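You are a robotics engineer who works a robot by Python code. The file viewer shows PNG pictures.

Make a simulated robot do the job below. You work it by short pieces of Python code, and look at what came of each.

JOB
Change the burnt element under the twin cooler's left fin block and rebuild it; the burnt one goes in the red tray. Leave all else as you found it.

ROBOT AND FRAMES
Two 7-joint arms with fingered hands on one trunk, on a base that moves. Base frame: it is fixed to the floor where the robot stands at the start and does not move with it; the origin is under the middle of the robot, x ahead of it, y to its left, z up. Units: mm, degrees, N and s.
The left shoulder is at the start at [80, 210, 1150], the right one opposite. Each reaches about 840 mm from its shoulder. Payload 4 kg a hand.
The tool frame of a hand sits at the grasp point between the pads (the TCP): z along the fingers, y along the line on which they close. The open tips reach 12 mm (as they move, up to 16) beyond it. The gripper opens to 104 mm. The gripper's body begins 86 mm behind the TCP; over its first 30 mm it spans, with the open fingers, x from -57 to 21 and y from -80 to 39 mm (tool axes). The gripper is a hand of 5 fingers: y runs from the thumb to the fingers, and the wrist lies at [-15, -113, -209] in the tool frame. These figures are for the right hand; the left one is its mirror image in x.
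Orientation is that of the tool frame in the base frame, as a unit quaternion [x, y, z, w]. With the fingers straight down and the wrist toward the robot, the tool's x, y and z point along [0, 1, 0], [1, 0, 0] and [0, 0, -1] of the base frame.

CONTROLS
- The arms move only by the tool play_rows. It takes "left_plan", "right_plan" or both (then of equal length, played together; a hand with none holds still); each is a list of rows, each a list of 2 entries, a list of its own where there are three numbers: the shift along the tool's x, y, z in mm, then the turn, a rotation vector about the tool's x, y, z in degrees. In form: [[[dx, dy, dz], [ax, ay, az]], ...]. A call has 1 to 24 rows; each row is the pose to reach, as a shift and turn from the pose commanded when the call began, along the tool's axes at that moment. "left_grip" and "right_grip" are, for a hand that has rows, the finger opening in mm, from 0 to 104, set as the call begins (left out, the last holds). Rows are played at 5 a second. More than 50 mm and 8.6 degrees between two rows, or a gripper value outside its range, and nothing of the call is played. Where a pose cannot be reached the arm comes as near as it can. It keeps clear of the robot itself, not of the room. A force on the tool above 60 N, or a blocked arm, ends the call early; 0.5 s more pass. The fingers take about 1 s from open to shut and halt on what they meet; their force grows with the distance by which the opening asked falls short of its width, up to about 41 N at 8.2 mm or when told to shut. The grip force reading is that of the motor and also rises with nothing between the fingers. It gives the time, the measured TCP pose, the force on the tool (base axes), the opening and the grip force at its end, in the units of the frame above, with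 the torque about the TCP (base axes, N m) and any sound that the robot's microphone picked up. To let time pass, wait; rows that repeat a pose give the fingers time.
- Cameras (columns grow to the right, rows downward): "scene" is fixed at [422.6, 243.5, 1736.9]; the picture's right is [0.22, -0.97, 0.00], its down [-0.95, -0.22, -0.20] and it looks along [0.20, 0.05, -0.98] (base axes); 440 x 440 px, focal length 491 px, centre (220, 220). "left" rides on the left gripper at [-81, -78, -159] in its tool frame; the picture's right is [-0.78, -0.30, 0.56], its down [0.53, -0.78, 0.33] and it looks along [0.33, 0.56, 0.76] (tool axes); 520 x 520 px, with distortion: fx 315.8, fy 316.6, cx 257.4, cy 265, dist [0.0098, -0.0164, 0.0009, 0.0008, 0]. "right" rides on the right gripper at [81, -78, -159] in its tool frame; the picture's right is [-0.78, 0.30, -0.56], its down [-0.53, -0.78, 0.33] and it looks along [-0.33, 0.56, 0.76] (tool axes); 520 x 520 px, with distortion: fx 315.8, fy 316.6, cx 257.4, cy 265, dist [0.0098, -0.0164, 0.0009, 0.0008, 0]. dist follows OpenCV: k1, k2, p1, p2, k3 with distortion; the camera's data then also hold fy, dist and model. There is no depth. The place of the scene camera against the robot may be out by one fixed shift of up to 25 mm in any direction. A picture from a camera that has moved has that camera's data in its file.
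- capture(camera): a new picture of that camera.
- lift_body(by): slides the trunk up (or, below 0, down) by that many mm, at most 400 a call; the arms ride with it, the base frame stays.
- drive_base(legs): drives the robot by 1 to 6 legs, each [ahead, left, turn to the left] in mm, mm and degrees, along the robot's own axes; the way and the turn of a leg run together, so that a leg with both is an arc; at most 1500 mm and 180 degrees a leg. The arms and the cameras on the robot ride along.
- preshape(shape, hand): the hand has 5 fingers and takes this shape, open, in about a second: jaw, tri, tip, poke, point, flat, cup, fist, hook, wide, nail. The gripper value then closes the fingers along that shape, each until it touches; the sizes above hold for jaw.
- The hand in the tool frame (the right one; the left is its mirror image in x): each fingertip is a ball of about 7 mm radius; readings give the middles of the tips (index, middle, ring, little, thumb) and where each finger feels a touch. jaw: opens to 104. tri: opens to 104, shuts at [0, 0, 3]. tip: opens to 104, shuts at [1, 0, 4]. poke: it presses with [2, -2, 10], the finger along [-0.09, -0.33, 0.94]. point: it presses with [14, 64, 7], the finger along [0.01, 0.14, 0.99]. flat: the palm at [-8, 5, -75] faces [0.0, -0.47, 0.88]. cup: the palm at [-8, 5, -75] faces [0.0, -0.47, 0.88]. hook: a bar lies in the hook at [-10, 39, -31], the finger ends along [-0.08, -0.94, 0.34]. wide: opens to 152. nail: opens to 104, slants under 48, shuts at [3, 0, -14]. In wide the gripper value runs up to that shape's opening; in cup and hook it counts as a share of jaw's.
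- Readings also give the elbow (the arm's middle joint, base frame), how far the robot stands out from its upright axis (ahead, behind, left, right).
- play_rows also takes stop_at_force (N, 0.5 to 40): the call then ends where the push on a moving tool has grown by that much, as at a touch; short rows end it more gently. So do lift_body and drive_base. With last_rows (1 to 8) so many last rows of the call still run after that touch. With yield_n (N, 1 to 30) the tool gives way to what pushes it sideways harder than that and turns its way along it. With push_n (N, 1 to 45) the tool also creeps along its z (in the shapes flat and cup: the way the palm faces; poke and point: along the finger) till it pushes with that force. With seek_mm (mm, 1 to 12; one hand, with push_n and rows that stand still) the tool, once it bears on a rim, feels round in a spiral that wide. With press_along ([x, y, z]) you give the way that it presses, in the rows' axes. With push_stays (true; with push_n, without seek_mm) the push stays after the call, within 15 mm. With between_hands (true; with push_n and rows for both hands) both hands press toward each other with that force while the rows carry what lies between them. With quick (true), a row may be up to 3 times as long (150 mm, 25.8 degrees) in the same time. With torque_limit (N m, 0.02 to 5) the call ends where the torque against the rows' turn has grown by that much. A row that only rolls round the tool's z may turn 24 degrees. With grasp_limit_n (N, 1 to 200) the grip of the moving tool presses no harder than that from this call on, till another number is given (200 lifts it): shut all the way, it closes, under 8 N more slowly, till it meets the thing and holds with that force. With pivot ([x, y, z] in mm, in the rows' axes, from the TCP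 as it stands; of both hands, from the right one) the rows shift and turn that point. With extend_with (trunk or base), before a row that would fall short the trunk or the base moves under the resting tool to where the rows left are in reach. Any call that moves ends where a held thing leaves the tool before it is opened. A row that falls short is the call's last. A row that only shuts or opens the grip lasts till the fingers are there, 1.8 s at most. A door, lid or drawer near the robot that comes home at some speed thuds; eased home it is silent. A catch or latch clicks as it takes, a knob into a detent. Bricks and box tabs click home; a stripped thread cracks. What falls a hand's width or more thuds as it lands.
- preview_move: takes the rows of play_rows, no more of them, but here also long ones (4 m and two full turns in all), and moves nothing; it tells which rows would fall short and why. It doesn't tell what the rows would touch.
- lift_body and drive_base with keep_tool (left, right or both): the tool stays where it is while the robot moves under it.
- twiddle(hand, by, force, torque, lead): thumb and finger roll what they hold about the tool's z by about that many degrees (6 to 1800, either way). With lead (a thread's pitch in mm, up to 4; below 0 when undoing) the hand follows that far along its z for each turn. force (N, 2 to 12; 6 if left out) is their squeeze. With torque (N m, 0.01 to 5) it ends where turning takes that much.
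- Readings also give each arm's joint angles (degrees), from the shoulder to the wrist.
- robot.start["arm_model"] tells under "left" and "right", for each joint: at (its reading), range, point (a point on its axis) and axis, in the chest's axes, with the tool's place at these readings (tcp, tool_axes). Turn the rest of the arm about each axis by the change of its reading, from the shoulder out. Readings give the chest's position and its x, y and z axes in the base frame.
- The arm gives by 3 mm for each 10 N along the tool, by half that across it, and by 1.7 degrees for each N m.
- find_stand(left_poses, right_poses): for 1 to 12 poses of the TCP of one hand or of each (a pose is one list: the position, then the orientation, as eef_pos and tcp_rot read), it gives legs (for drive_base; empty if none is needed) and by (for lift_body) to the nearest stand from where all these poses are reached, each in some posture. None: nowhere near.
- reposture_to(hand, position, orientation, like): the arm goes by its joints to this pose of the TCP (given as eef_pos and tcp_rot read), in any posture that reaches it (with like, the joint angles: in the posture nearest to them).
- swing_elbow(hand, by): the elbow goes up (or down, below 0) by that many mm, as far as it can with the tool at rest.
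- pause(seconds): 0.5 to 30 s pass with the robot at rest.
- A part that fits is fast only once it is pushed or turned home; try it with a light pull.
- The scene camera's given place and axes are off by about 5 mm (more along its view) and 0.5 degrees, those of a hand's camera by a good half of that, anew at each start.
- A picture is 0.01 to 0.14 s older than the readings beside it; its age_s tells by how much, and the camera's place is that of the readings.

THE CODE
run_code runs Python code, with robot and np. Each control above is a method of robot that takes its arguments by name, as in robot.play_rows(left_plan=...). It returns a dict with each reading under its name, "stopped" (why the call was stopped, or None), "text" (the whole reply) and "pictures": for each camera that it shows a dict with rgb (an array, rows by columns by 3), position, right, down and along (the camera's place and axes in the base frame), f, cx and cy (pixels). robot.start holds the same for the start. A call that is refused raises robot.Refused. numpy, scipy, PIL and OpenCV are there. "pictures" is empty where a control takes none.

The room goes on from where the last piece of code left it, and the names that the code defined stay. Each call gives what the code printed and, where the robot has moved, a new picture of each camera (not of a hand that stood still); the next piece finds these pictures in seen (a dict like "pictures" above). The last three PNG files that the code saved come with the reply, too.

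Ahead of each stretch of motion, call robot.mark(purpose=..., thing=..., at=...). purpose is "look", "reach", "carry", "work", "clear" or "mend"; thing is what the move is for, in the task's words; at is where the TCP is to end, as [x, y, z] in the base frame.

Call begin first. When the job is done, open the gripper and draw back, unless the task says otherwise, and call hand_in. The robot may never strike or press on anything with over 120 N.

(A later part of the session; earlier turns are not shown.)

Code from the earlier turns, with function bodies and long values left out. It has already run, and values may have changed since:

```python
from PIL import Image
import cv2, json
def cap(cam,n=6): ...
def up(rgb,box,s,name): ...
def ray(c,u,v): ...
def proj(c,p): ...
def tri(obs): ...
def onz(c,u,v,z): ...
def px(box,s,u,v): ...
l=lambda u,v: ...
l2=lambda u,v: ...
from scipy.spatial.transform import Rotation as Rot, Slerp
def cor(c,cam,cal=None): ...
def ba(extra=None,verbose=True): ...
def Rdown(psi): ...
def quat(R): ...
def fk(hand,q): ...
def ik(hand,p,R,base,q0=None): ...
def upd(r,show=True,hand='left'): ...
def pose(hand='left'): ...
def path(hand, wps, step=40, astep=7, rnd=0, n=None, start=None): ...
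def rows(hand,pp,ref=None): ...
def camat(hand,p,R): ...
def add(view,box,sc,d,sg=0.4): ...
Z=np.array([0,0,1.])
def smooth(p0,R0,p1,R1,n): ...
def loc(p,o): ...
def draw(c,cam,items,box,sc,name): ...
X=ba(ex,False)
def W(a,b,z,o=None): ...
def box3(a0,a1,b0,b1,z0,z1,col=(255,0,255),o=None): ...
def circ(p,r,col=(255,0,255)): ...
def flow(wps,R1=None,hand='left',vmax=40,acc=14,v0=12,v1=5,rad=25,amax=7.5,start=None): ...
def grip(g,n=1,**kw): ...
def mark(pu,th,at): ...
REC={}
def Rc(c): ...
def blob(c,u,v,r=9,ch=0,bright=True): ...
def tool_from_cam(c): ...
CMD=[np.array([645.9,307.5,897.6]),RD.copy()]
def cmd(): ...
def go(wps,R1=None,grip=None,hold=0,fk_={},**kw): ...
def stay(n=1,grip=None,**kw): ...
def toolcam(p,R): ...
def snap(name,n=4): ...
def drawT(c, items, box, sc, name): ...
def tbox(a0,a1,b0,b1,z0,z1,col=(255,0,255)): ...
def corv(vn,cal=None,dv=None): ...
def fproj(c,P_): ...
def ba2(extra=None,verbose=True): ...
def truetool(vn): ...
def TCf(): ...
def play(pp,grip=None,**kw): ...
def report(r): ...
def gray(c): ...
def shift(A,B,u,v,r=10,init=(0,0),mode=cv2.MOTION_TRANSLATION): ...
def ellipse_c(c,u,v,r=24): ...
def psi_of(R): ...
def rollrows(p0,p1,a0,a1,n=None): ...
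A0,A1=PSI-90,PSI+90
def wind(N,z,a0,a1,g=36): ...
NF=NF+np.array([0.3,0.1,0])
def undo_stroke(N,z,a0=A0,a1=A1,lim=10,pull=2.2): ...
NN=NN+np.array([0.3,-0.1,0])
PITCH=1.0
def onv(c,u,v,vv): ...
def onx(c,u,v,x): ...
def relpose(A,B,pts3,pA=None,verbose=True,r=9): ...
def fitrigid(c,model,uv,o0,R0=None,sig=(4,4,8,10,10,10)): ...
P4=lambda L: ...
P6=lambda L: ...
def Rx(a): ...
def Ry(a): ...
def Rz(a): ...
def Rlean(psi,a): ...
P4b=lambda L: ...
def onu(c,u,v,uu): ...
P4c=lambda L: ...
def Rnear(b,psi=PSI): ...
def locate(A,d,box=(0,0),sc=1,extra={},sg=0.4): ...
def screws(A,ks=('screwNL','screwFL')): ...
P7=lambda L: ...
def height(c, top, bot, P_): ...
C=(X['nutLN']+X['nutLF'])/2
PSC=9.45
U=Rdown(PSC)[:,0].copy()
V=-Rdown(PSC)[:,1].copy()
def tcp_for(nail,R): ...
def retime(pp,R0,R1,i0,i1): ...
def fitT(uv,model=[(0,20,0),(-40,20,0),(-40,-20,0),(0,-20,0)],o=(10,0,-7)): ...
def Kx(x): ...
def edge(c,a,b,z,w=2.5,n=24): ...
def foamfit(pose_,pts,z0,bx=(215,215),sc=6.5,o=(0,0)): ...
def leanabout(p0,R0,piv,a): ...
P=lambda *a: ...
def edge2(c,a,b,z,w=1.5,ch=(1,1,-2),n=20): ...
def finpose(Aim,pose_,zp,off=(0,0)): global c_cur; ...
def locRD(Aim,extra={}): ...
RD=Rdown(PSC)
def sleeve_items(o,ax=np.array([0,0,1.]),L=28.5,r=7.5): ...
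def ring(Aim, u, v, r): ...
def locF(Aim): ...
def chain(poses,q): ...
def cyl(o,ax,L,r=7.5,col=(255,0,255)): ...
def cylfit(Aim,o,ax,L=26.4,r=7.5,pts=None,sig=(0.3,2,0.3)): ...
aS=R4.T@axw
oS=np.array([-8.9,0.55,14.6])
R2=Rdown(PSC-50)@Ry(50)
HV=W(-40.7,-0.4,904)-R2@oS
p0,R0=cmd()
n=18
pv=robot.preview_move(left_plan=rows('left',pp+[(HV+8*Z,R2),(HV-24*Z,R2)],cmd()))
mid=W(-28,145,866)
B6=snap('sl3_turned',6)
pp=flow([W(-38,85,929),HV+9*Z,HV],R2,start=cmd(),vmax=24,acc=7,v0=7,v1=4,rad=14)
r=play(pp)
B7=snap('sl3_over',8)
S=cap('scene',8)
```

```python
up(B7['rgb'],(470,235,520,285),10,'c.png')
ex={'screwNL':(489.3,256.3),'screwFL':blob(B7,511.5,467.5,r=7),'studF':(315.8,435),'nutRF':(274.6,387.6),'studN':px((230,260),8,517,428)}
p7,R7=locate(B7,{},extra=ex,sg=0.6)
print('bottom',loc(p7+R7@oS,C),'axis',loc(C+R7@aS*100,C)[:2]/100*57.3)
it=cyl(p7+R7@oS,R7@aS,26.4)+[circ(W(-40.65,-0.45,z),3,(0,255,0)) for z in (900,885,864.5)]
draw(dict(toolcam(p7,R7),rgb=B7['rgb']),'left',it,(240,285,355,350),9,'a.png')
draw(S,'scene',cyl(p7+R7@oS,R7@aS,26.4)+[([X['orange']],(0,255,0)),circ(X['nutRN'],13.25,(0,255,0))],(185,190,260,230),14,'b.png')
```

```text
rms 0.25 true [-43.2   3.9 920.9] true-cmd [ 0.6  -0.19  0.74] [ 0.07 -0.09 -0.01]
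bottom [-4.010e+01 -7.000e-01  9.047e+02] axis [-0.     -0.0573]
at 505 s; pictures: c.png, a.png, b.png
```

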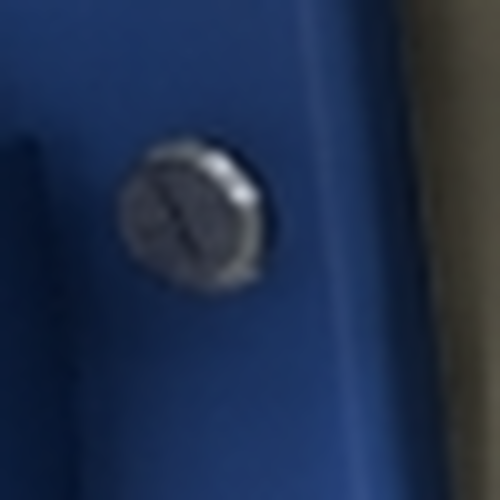

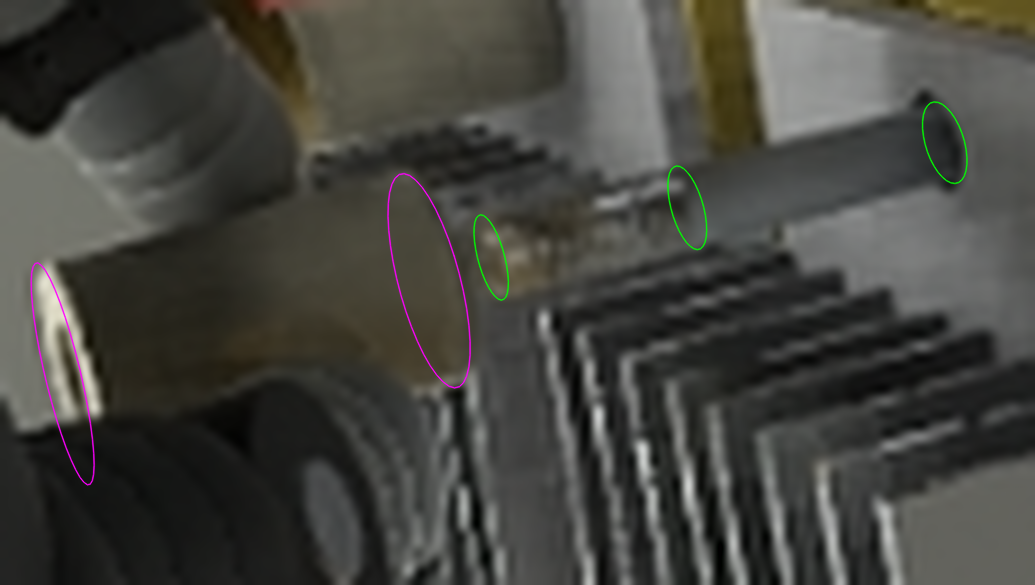

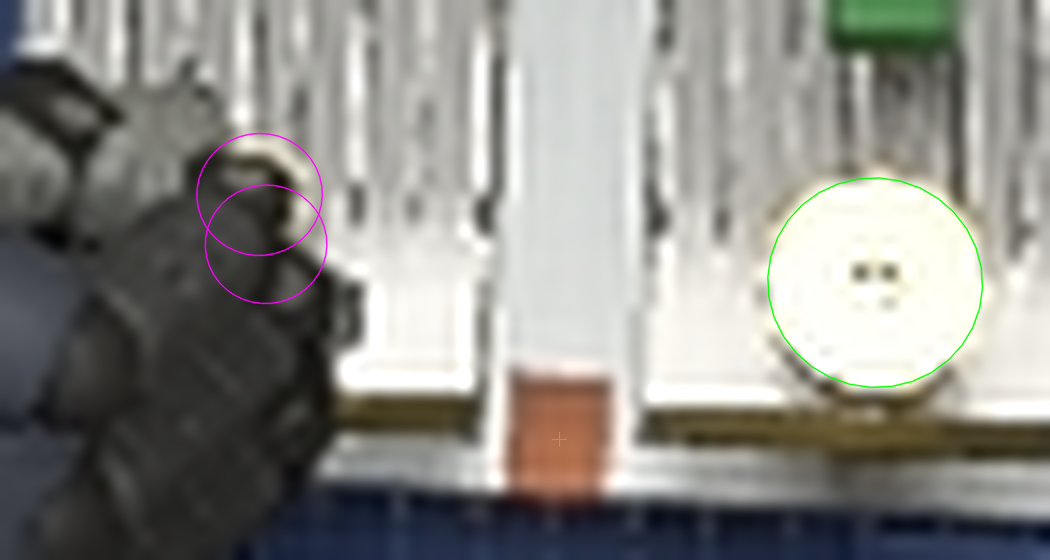

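```python
CMD[0]=p7.copy()
g=(p7-0.55*U)*[1,1,0]
r=play([(g+z*Z,R2) for z in (920,918.5,917,915.8,914.5,912.5,909.5)],stop_at_force=1.7)
print(r['left_fingertips'],r.get('left_touch'))
B8=snap('sl3_on',8)
c=cor(B8,'left')
def side_loc(Aim):
    c=cor(Aim,'left');ex={}
    for k,uv in {'screwNL':(489.3,256.3),'studF':(315.8,435),'nutRF':(274.6,387.6)}.items():
        p_=cor(toolcam(*cmd()),'left');d=proj(p_,X[k])-proj(cor(toolcam(p7,R7),'left'),X[k])
        s,cc=shift(B7,Aim,*uv,r=8,init=tuple(np.round(d)));ex[k]=np.array(uv)+s
    return locate(Aim,{},extra=ex,sg=0.5)
p8,R8=side_loc(B8)
it=cyl(p8+R8@oS,R8@aS,26.4)+[circ(W(-40.65,-0.45,z),3,(0,255,0)) for z in (900,885,864.5)]
draw(dict(toolcam(p8,R8),rgb=B8['rgb']),'left',it,(240,285,355,350),9,'a.png')
```

```text
t 506.9 stop=None cmd [602.3 305.4 909.5] meas-cmd [-1.7  1.  -1.7] rot [ 0.01 -0.24 -0.09] F [-0.1, -0.6, 1.3] T [-0.01, 0.04, -0.03] gap 9.9 gf 3.0
    {'left_touch': [[-1.0, 6.1, 4.8], None, None, None, [-1.0, -6.7, 3.3]]}
[[-1.2, 11.4, 3.6], [8.0, -3.2, -54.4], [25.0, -4.7, -61.9], [35.9, -7.1, -67.2], [-2.4, -13.5, 2.6]] [[-1.0, 6.1, 4.8], None, None, None, [-1.0, -6.7, 3.3]]
rms 0.20 true [-43.6   4.3 908.3] true-cmd [ 0.06  0.46 -1.23] [ 0.19 -0.14 -0.01]
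at 507 s; pictures: scene, left, a.png
```

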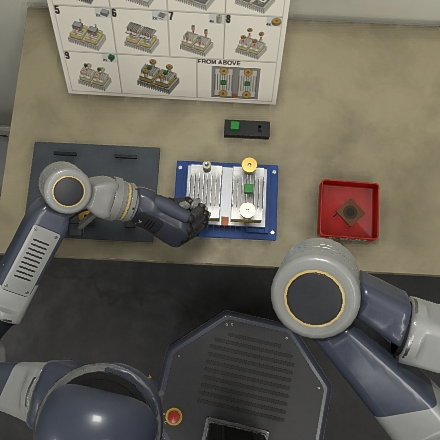

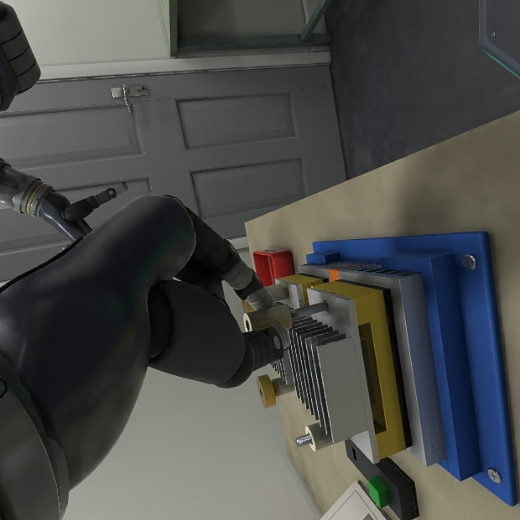

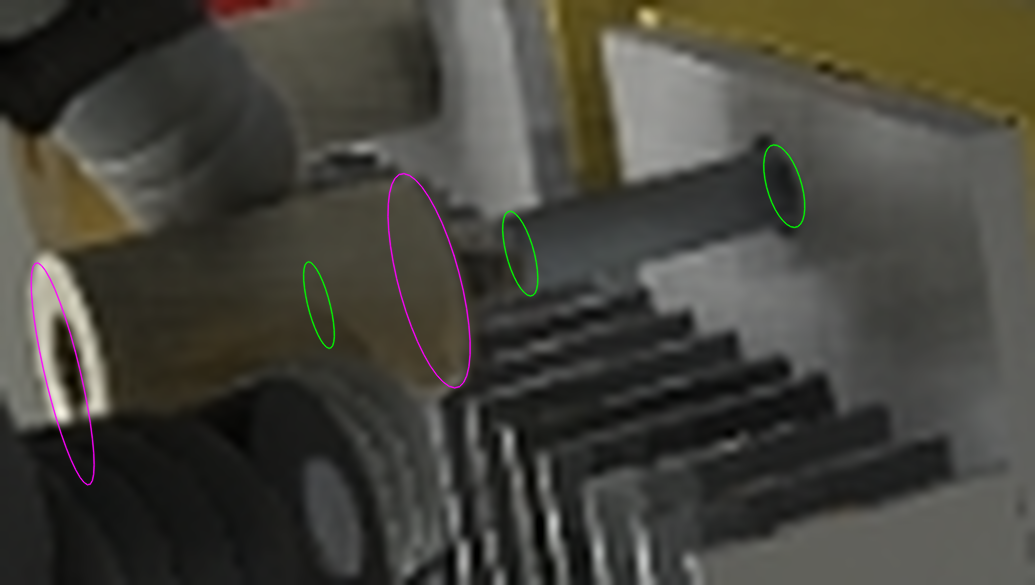

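```python
CMD[0]=p8.copy()
g=(p8+0.9*U-1.2*V)*[1,1,0]
r=play([(g+z*Z,R2) for z in (908.3,908,906.5,904.5,902.5,900.8,899.3)],stop_at_force=2.0)
print(r['left_fingertips'],r.get('left_touch'))
B9=snap('sl3_on2',8)
p9,R9=side_loc(B9)
it=cyl(p9+R9@oS,R9@aS,26.4)+[circ(W(-40.65,-0.45,z),3,(0,255,0)) for z in (900,885,864.5)]
draw(dict(toolcam(p9,R9),rgb=B9['rgb']),'left',it,(230,285,345,350),9,'a.png')
```

```text
t 508.7 stop=None cmd [603.5 304.8 899.3] meas-cmd [ 0.  -0.2  0.2] rot [ 0.16 -0.13 -0.02] F [-0.3, 0.3, 0.6] T [0.0, 0.0, -0.02] gap 9.9 gf 3.2
    {'left_touch': [[-1.3, 5.6, 4.2], None, None, None, [-0.7, -7.1, 2.6]]}
[[-1.5, 10.1, 3.6], [8.0, -3.2, -54.4], [25.0, -4.7, -61.9], [35.9, -7.1, -67.2], [-2.4, -13.5, 2.6]] [[-1.3, 5.6, 4.2], None, None, None, [-0.7, -7.1, 2.6]]
rms 2.72 true [-46.   -1.6 901.4] true-cmd [-2.42 -5.19  2.11] [0.07 0.26 2.51]
at 509 s; pictures: scene, left, a.png
```

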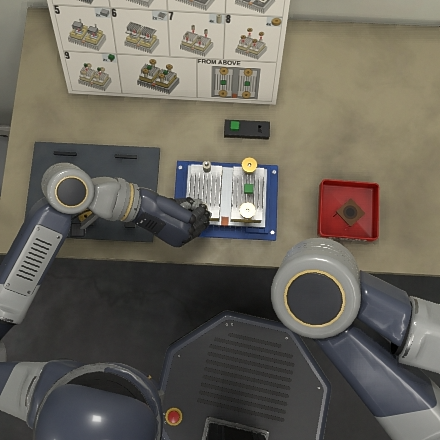

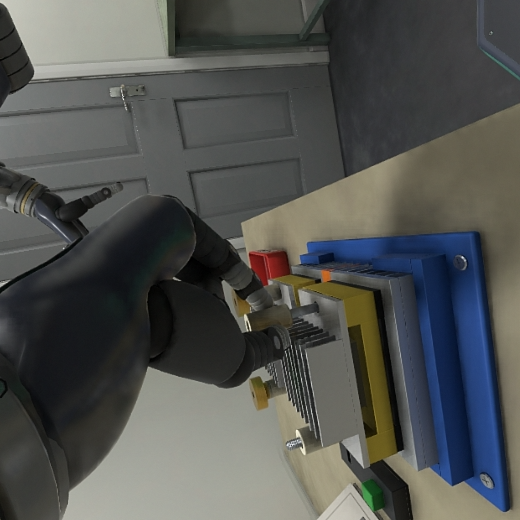

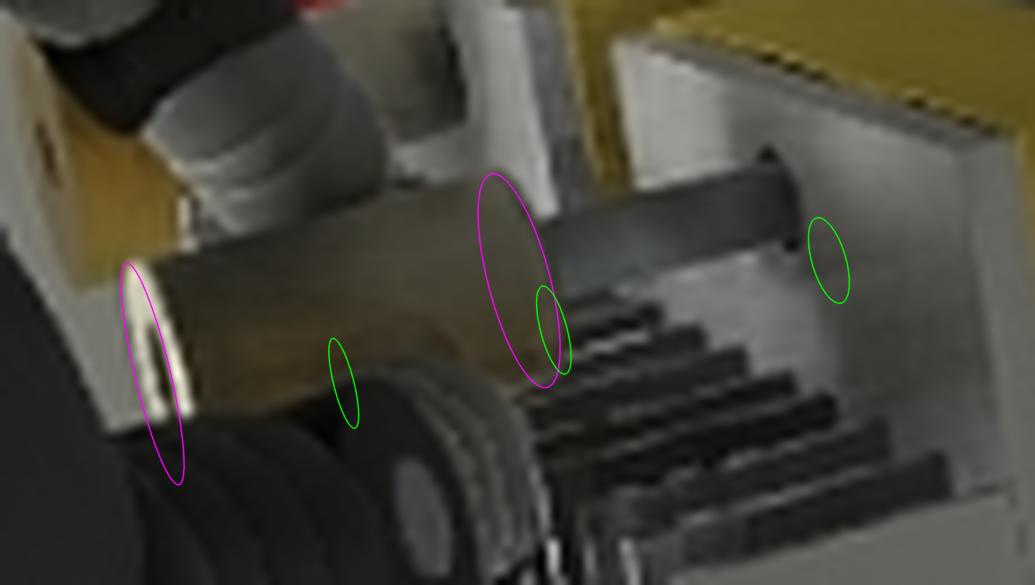

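```python
p0=cmd()[0]
mark('clear','near sleeve',p0+22*Z)
r=play([(p0,R2)]*3+[(p0+d*Z,R2) for d in (4,12,22)],grip=27)
Bx=snap('sl3_rel',6)
up(Bx['rgb'],(240,260,380,460),5,'a.png')
```

```text
t 511.3 stop=None cmd [603.5 304.8 921.3] meas-cmd [ 0.6  0.2 -0.4] rot [ 0.21 -0.15 -0.12] F [0.7, 0.3, 0.0] T [-0.02, 0.04, 0.01] gap 25.7 gf 0.1
at 511 s; pictures: scene, left, a.png
```

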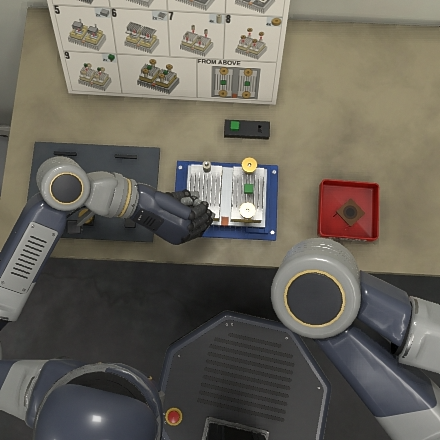

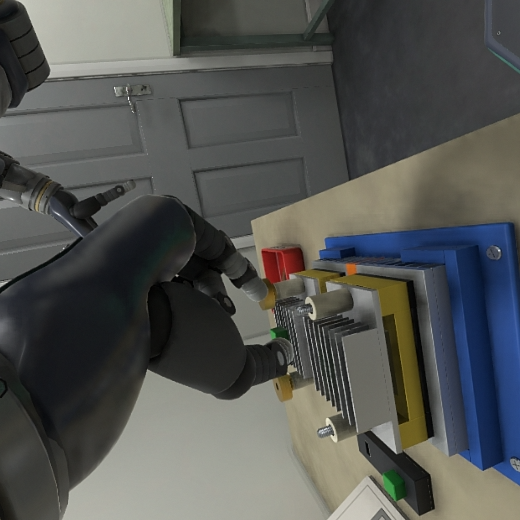

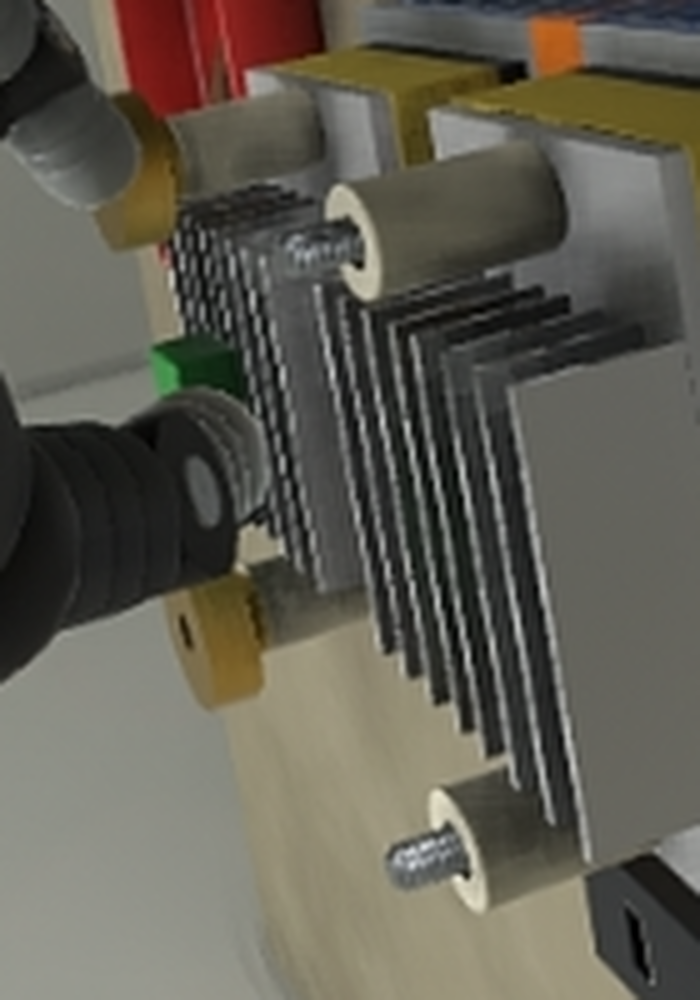

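```python
for k in ['nutF_hover','nutF_0','nutF_1','nutF_2','nutF_3','nutF_4','nutF_5','nutF_over_ped','nutF_on_ped','nutN_hover','nutN_1','nutN_2','nutN_5','nutN_free','nutN_up','nutN_on_ped']:
    v=REC[k]
    if 'cmd' in v: print(k,loc(v['cmd'][0],C),round(np.degrees(np.arctan2(v['cmd'][1][1,0],v['cmd'][1][0,0])),1),v['tips'][0],v['tips'][4])
print(loc(NN,C),loc(NF,C),A0,A1,PITCH)
for k in ['nutLN','nutLF','nutRN','nutRF']: print(k,loc(X[k],C))
im=np.hstack([cv2.resize(REC[k]['rgb'][250:390,200:340],None,fx=4,fy=4,interpolation=cv2.INTER_LANCZOS4) for k in ['nutN_free','nutN_up','nutN_on_ped']]);Image.fromarray(im).save('a.png')
up(REC['sl3_turned']['rgb'],(370,215,490,335),8,'b.png')
up(REC['sl3_over']['rgb'],(255,355,345,455),9,'c.png')
```

```text
nutF_hover [ 41.4   0.  922. ] 9.2 [0.5, 20.4, 3.3] [0.0, -21.0, 2.6]
nutF_0 [ 41.5   0.  901.7] 9.2 [-0.3, 24.6, 4.7] [-0.1, -25.8, 3.5]
nutF_1 [ 41.5   0.  901.7] 9.2 [-0.8, 23.7, 4.2] [0.8, -24.0, 2.6]
nutF_2 [ 41.5   0.  901.7] 9.2 [0.6, 21.8, 4.6] [-0.5, -22.7, 3.6]
nutF_3 [ 4.120e+01 -3.000e-01  9.056e+02] -80.7 [-0.1, 25.7, 5.2] [0.2, -27.4, 3.3]
nutF_4 [ 4.130e+01 -1.000e-01  9.074e+02] 99.2 [-0.8, 17.5, 4.2] [0.2, -17.9, 3.3]
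nutF_5 [ 41.7  -0.  907.9] 99.2 [0.4, 18.0, 3.2] [-0.8, -17.0, 3.3]
nutF_over_ped [-50.1 303.6 830. ] 9.2 [0.4, 18.0, 3.2] [1.1, -16.9, 2.8]
nutF_on_ped [-47.8 302.5 825.9] 9.2 [0.4, 18.0, 3.2] [-0.6, -17.1, 2.9]
nutN_hover [-4.07e+01 -2.00e-01  9.20e+02] -80.8 [-0.5, 25.0, 4.2] [-0.2, -26.8, 2.7]
nutN_1 [-4.120e+01  8.000e-01  9.016e+02] 99.2 [-0.6, 17.1, 3.7] [-3.3, -16.1, 3.0]
nutN_2 [-4.12e+01  8.00e-01  9.04e+02] 99.2 [-0.8, 16.3, 4.5] [-0.5, -18.2, 2.9]
nutN_5 [-4.090e+01  6.000e-01  9.062e+02] 99.2 [0.3, 17.3, 4.3] [-0.2, -18.4, 2.5]
nutN_free [-4.090e+01  6.000e-01  9.082e+02] 99.2 [-1.0, 16.1, 5.5] [-0.3, -19.3, 2.9]
nutN_up [-4.090e+01  6.000e-01  9.172e+02] 99.2 [-0.4, 14.9, 4.8] [-2.0, -18.6, 3.0]
nutN_on_ped [-48.4 220.3 826.7] 9.2 [-0.7, 14.6, 4.4] [-1.0, -20.1, 3.5]
[-40.9   0.6   0. ] [41.7 -0.   0. ] -80.75 99.25 1.0
nutLN [-4.100e+01 -1.000e-01  9.039e+02]
nutLF [4.10e+01 1.00e-01 9.04e+02]
nutRN [-40.9 -75.9 903.9]
nutRF [ 41.1 -75.8 903.9]
at 511 s; pictures: a.png, b.png, c.png
```

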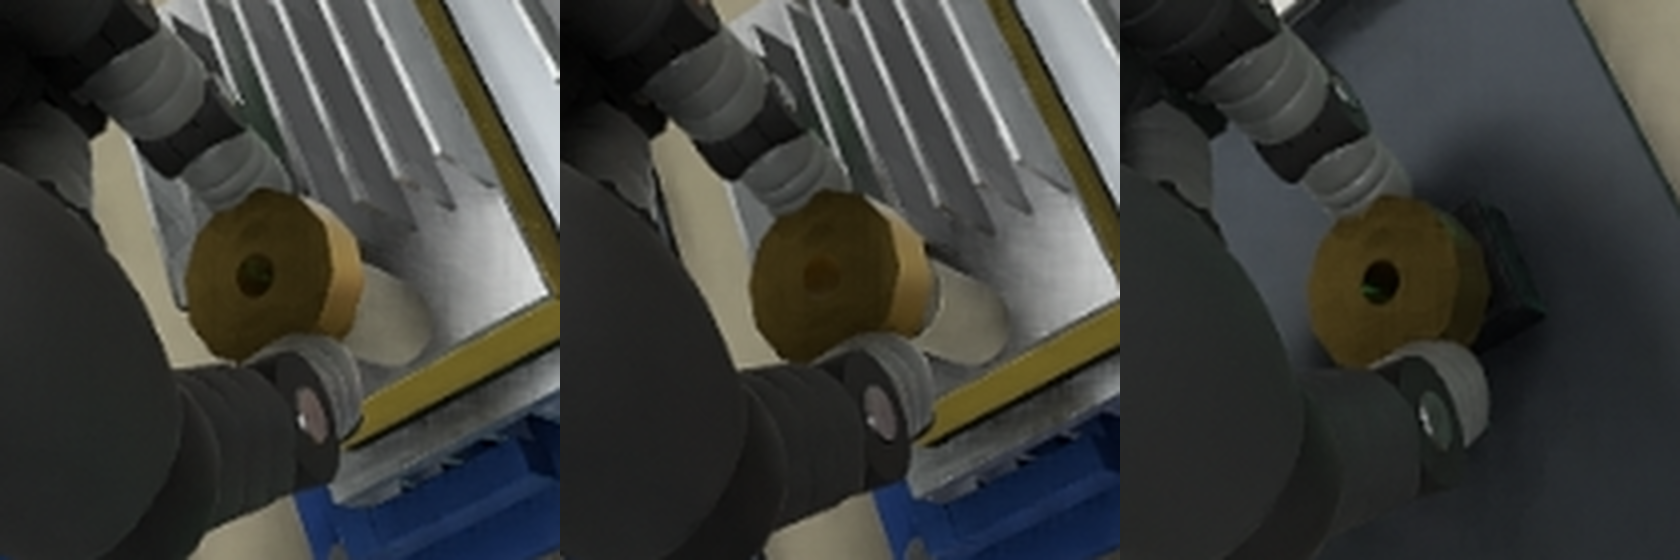

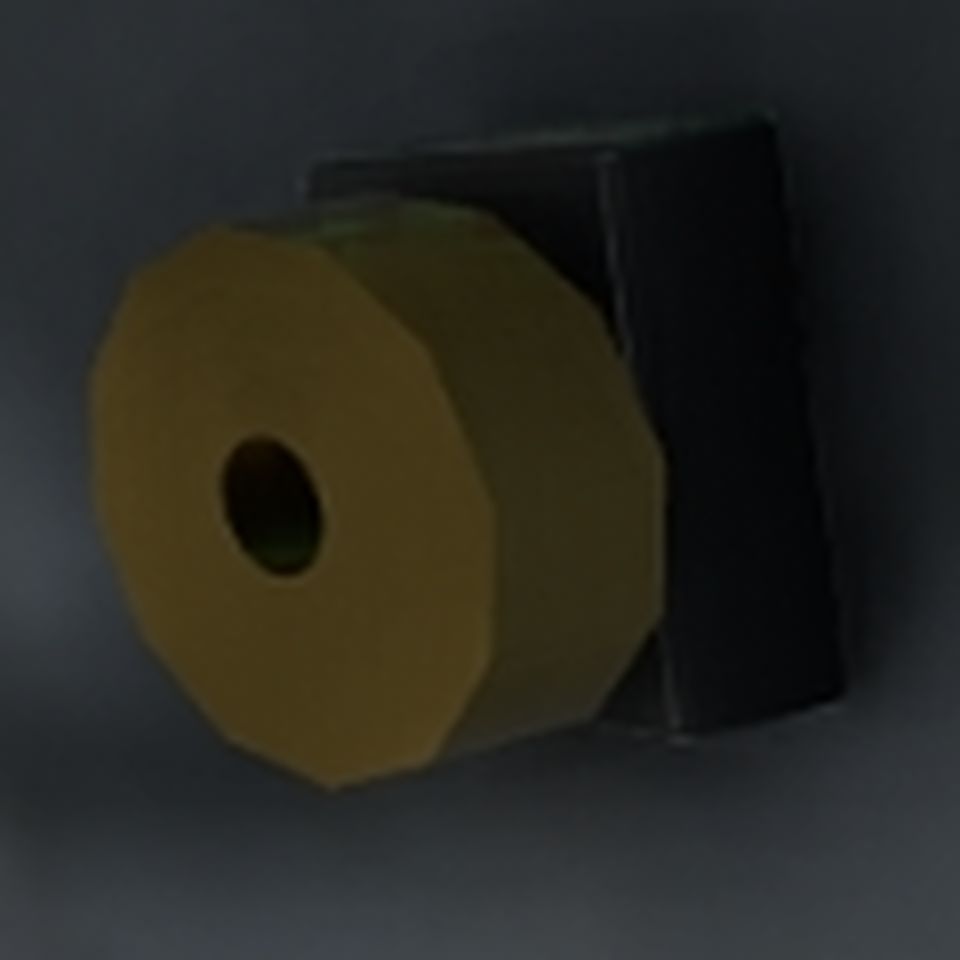

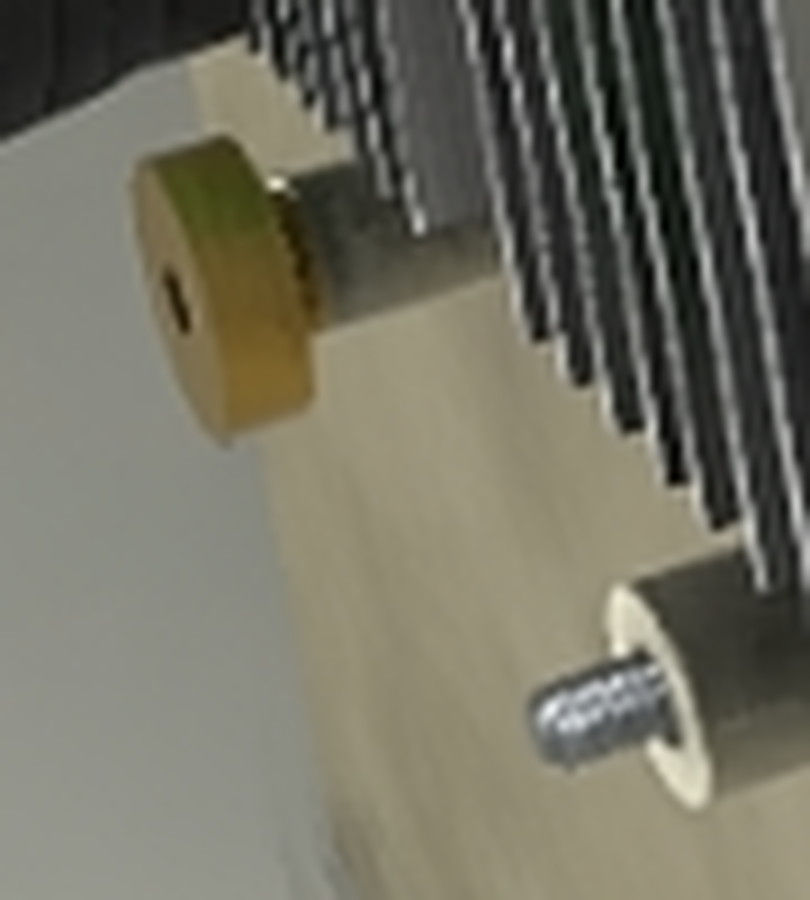

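```python
TN=W(-50.7,222.8,828.4)
mark('reach','near nut',TN)
p0,R0=cmd()
pp=flow([W(-46,40,930),W(-50.7,222.8,885),TN+16*Z],RD,start=cmd(),vmax=34,acc=12,v0=12,v1=6,rad=18)
pp=retime(pp,R0,RD,0,len(pp)-2)
print(len(pp),max(np.degrees(Rot.from_matrix(pp[i][1].T@pp[i+1][1]).magnitude()) for i in range(len(pp)-1)))
r=play(pp,grip=40)
A=snap('nN2_hov',8);up(A['rgb'],(0,0,520,520),2,'a.png')
im=np.hstack([cv2.resize(REC['el_near']['rgb'][0:220,0:240],None,fx=4,fy=4,interpolation=cv2.INTER_LANCZOS4),cv2.resize(REC['sl3_hov']['rgb'][0:220,0:200],None,fx=4,fy=4,interpolation=cv2.INTER_LANCZOS4)]);Image.fromarray(im).save('b.png')
```

```text
12 7.956619910031691
t 514.1 stop=None cmd [559.6 520.3 844.4] meas-cmd [-1.   1.5 -1.5] rot [ 0.35 -0.09  0.19] F [-0.1, -0.6, 0.2] T [-0.01, 0.0, 0.0] gap 37.1 gf 0.0
at 514 s; pictures: scene, left, a.png, b.png
```

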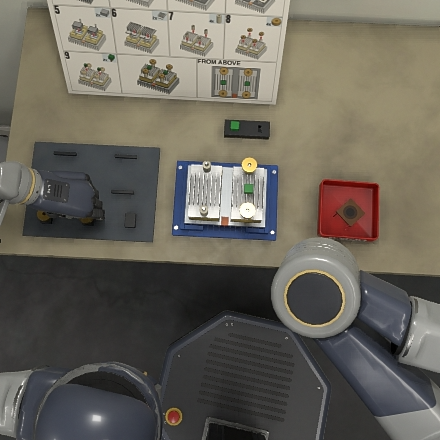

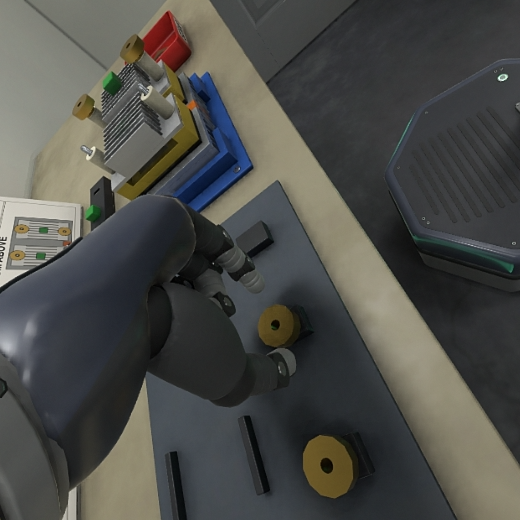

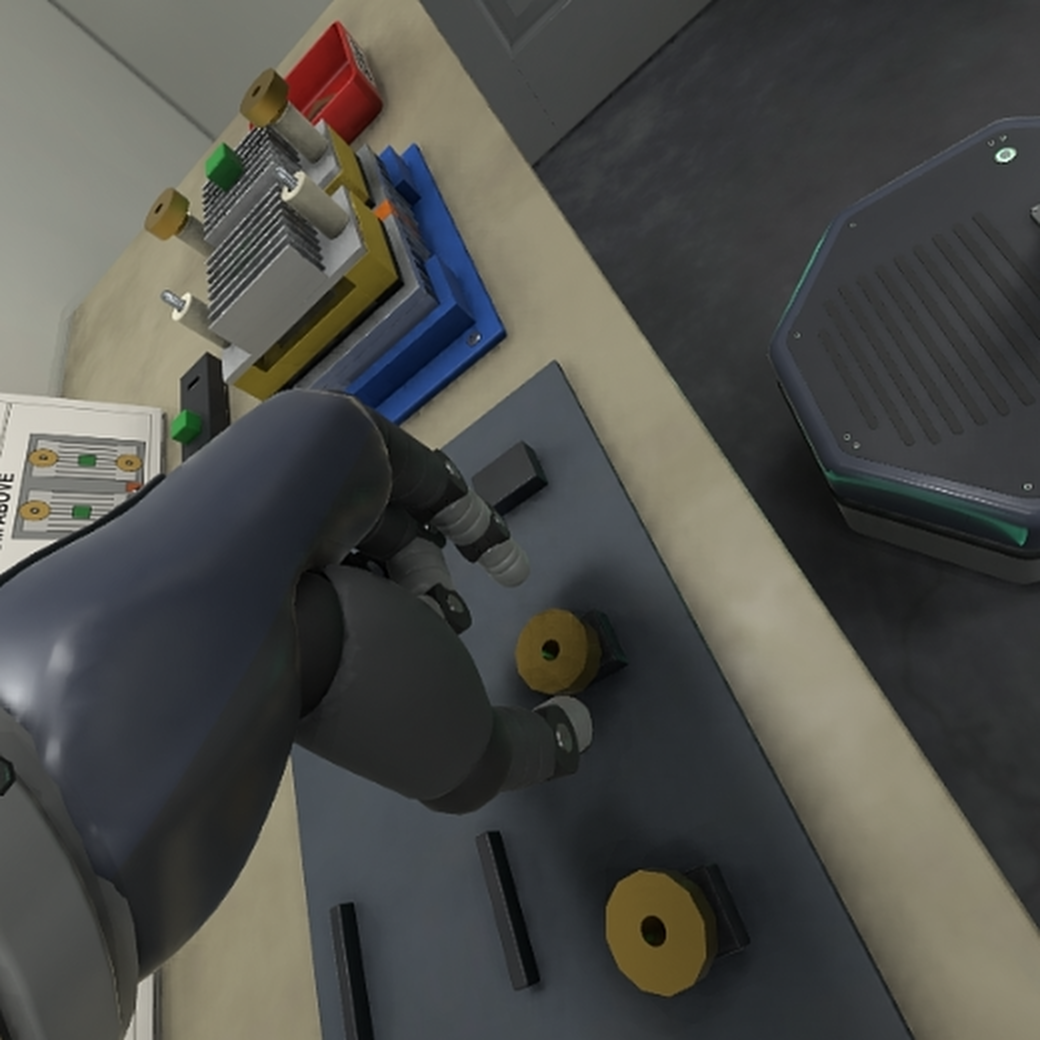

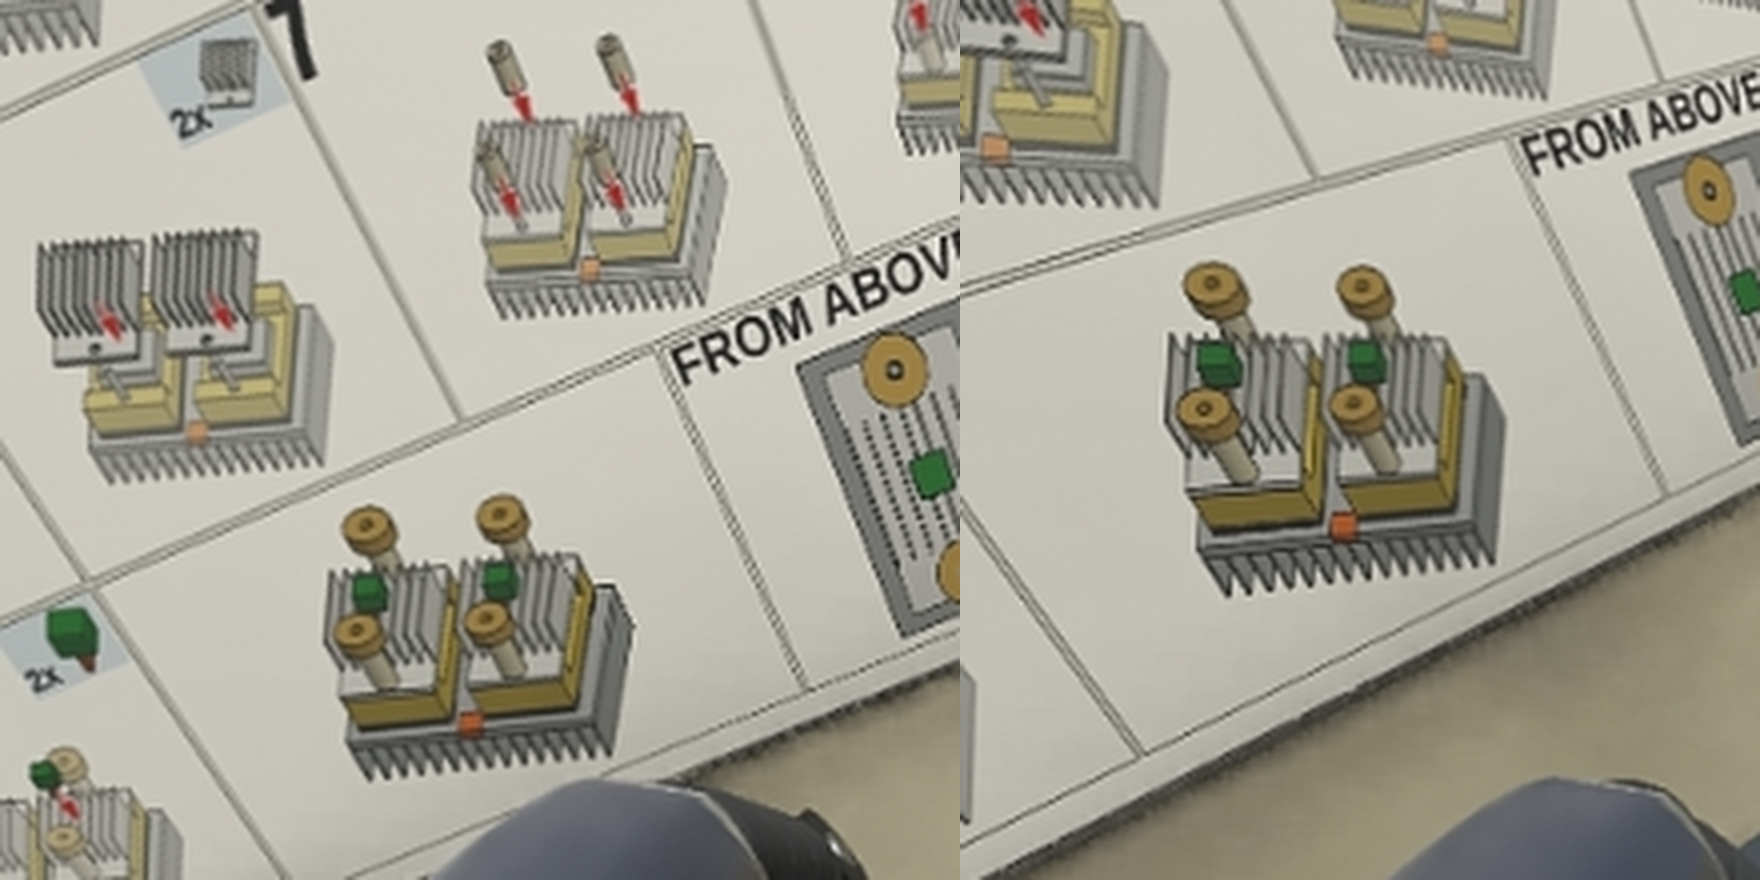

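```python
c=cor(A,'left');ex={'screwNL':blob(A,*proj(c,X['screwNL']),r=5),'matNR':px((0,0),2,555,360),'studF':px((0,0),2,165,293),'studN':px((0,0),2,280,171)}
for k in('nutRN','nutRF'): ex[k]=blob(A,*proj(c,X[k]),r=4,bright=False)
pA,RA=locate(A,{},extra=ex)
views=[(k,cor(toolcam(*REC[k]['true']),'left')) for k in ['foam2_hov','fin2_hov','slF2_hov','slF2_open','sl3_hov','sl3_dn','nN2_hov','sl_fallen']]
NP3={}
for nm,P0 in [('nutN',W(-50.7,222.8,829.7)),('nutF',W(-50.5,300.8,829.7))]:
    ob=[]
    for k,c in views:
        uv=proj(c,P0);d=(P0-c['position'])@c['along']
        if uv.max()>505 or uv.min()<10: continue
        if nm=='nutF' and k not in('foam2_hov','nN2_hov'): continue
        ce,ax=ring(REC[k],*uv,2.9*316/d);ob.append((c,*ce));print(nm,k,uv.round(1),ce.round(1),ax)
    t=tri(ob);print(nm,loc(t[0],C),t[1]);NP3[nm]=t[0]
ca=cor(toolcam(pA,RA),'left')
print(loc(onz(ca,*ring(A,275,325,4.7)[0],NP3['nutN'][2]),C),loc(onz(ca,*ring(A,326.3,465.3,6.5)[0],NP3['nutN'][2]),C))
```

```text
rms 0.75 true [-52.4 222.8 844.5] true-cmd [-1.64 -0.26  0.14] [0.25 0.09 0.1 ]
nutN foam2_hov [359.5 155.1] [360.  154.6] [ 7.8 11.5]
nutN fin2_hov [496.1 356. ] [497.2 356.8] [13.5 16.6]
nutN slF2_hov [491.7 212.6] [491.3 211.9] [11.1 15.5]
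nutN slF2_open [492.3 184.4] [492.2 184.4] [12.2 18.2]
nutN sl3_hov [236.4 442.9] [235.  443.4] [13.2 15.2]
nutN sl3_dn [233.9 440.2] [233.3 440.5] [14.6 17. ]
nutN nN2_hov [274.  324.3] [275.  324.5] [ 8.5 10.7]
nutN sl_fallen [439.9 488.1] [440.8 487.8] [10.7 14.5]
nutN [-50.8 223.  829.6] [0.3, 0.4, 0.6, 0.2, 0.7, 0.3, 0.4, 0.4]
nutF foam2_hov [435.5 249.1] [436.4 249. ] [12.7 14.8]
nutF nN2_hov [324.7 463.5] [326.2 464.8] [12.3 15.2]
nutF [-51.1 301.4 830.3] [0.2, 0.2]
[-51.2 223.2 829.6] [-51.  301.7 829.6]
at 514 s; pictures: none, as the robot has not moved
```

```python
CMD[0],CMD[1]=pA.copy(),RA.copy()
TN=W(-50.9,223.4,828.3)
r=play([(TN+d*Z+(pA-TN)*[1,1,0]*k,RD) for d,k in ((14,.3),(9,0),(4,0),(0,0))])
B=snap('nN2_open',4)
r=stay(6,grip=0,grasp_limit_n=10)
print(r['left_fingertips'],r.get('left_touch'))
B2=snap('nN2_grip',6)
p0=cmd()[0]
mark('carry','near nut',W(-40.7,-0.4,907))
r=play([(p0+d*Z,RD) for d in (1.5,4,8,12)])
print(r['left_fingertips'],r.get('left_touch'))
B3=snap('nN2_up',6)
print([ring(c,264,319,5)[0].round(2) for c in (B,B2,B3)])
im=np.hstack([cv2.resize(c['rgb'][275:365,225:315],None,fx=6.2,fy=6.2,interpolation=cv2.INTER_LANCZOS4) for c in [B,B2,B3]]);Image.fromarray(im).save('a.png')
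```

```text
t 515.4 stop=None cmd [559.3 520.8 828.3] meas-cmd [ 0.7  1.8 -0.1] rot [-0.1  -0.12 -0.16] F [0.4, -0.1, 0.0] T [0.0, -0.02, 0.02] gap 37.1 gf 0.0
t 517.5 stop=None cmd [559.3 520.8 828.3] meas-cmd [0.8 1.4 0.2] rot [-0.1  -0.12 -0.16] F [0.23, -0.13, 0.0] T [0.01, -0.02, 0.01] gap 18.2 gf 9.8
    {'left_touch': [[-0.3, 12.0, 4.4], None, None, None, [0.0, -12.4, 2.7]]}
[[0.1, 15.8, 3.8], [7.3, -3.3, -57.6], [25.0, -6.2, -63.9], [34.8, -6.3, -68.4], [0.0, -18.9, 3.0]] [[-0.3, 12.0, 4.4], None, None, None, [0.0, -12.4, 2.7]]
t 518.7 stop=None cmd [559.3 520.8 840.3] meas-cmd [1.5 1.4 0.7] rot [-0.1  -0.12 -0.16] F [-0.3, 0.2, -0.1] T [-0.02, 0.02, 0.03] gap 18.2 gf 10.1
    {'left_touch': [[-0.4, 11.8, 3.3], None, None, None, [-0.2, -13.0, 3.2]]}
[[0.1, 15.8, 3.8], [8.4, -2.0, -58.3], [24.9, -4.9, -65.1], [37.1, -5.4, -71.5], [0.0, -18.9, 3.0]] [[-0.4, 11.8, 3.3], None, None, None, [-0.2, -13.0, 3.2]]
[array([263.27, 316.41]), array([264.09, 317.93]), array([264.08, 317.93])]
at 519 s; pictures: scene, left, a.png
```

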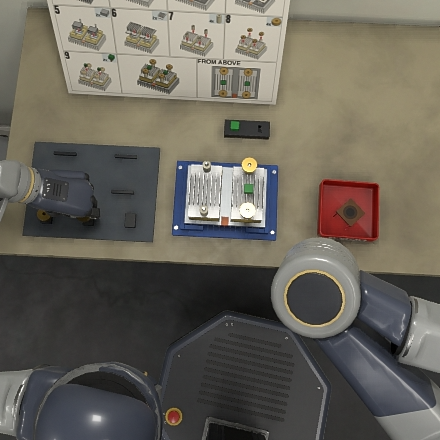

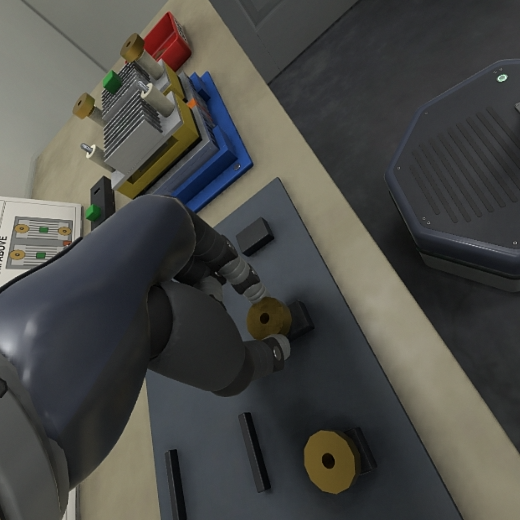

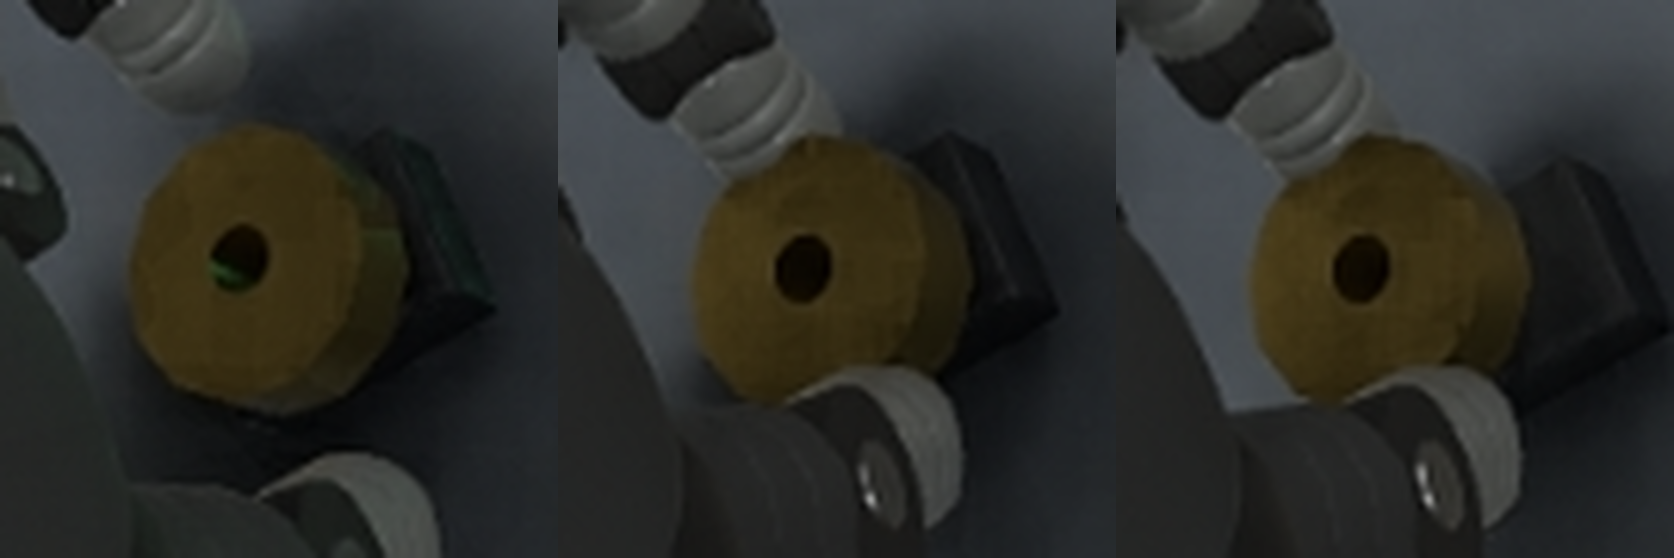

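```python
G=[X['screwNL'],X['matNR'],X['nutRN'],X['nutRF'],X['studF'],W(-51,301.6,829.6),X['hsNL'],X['orange'],W(1,259,812.6),W(-64.5,132.3,816)]
p2,R2_=relpose(A,B2,G,A['true'])
zt=p2[2]-829.6
oN=onz(TCf(),264.1,317.9,zt);print('nut top centre in tool',oN,zt)
RA1=Rdown(A1)
SNt=W(-40.7,-0.35,0)
hv=SNt+916.5*Z-RA1@np.array([oN[0],oN[1],0])
p0=cmd()[0]
pp=flow([p0+35*Z,W(-42,60,926),np.array([*hv[:2],926]),hv],RA1,start=cmd(),vmax=28,acc=10,v0=8,v1=4,rad=14)
pp=retime(pp,RD,RA1,0,len(pp)-2);print(len(pp),[loc(a[0],C).tolist() for a in pp])
r=play(pp)
print(r['left_fingertips'],r.get('left_touch'))
B4=snap('nN2_over',8);print(ring(B4,264,318,5))
up(B4['rgb'],(0,0,520,520),2,'a.png')
```

```text
n 9 rms 0.45 true [559.8 521.1 829.3] [-50.4 223.6 829.3] true-cmd [0.48 0.31 0.98] [-0.07 -0.03 -0.25]
nut top centre in tool [-0.7 -0.  -0.3] -0.31962517220983955
15 [[-50.9, 223.4, 852.7], [-50.7, 219.4, 871.3], [-49.8, 203.3, 881.3], [-48.8, 185.2, 887.2], [-47.8, 167.0, 892.8], [-46.8, 148.8, 898.4], [-45.8, 130.6, 904.1], [-44.9, 112.4, 909.7], [-43.9, 94.3, 915.4], [-42.9, 76.1, 921.0], [-42.1, 57.4, 924.9], [-41.5, 38.4, 925.9], [-41.1, 19.3, 926.0], [-40.7, 2.4, 924.2], [-40.7, 0.3, 916.5]]
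planned end [606.  302.5 916.5]
t 520.1 stop=stopped in row 5 (left hand): the held thing left the tool; the commanded pose is now the measured one cmd [564.6 497.  882.7] meas-cmd [ 1.5  0.2 -0.3] rot [-0.17  0.2  -5.11] F [-0.6, -0.4, 0.6] T [-0.01, -0.03, 0.02] gap 3.5 gf 0.0
[[-0.9, 9.0, 4.4], [8.8, -5.0, -47.0], [25.5, -7.0, -55.9], [36.2, -8.7, -61.6], [-0.4, -10.2, 2.3]] None
(array([264.13360596, 318.93170166]), array([12.7, 15.5]))
at 520 s; pictures: scene, left, a.png
```

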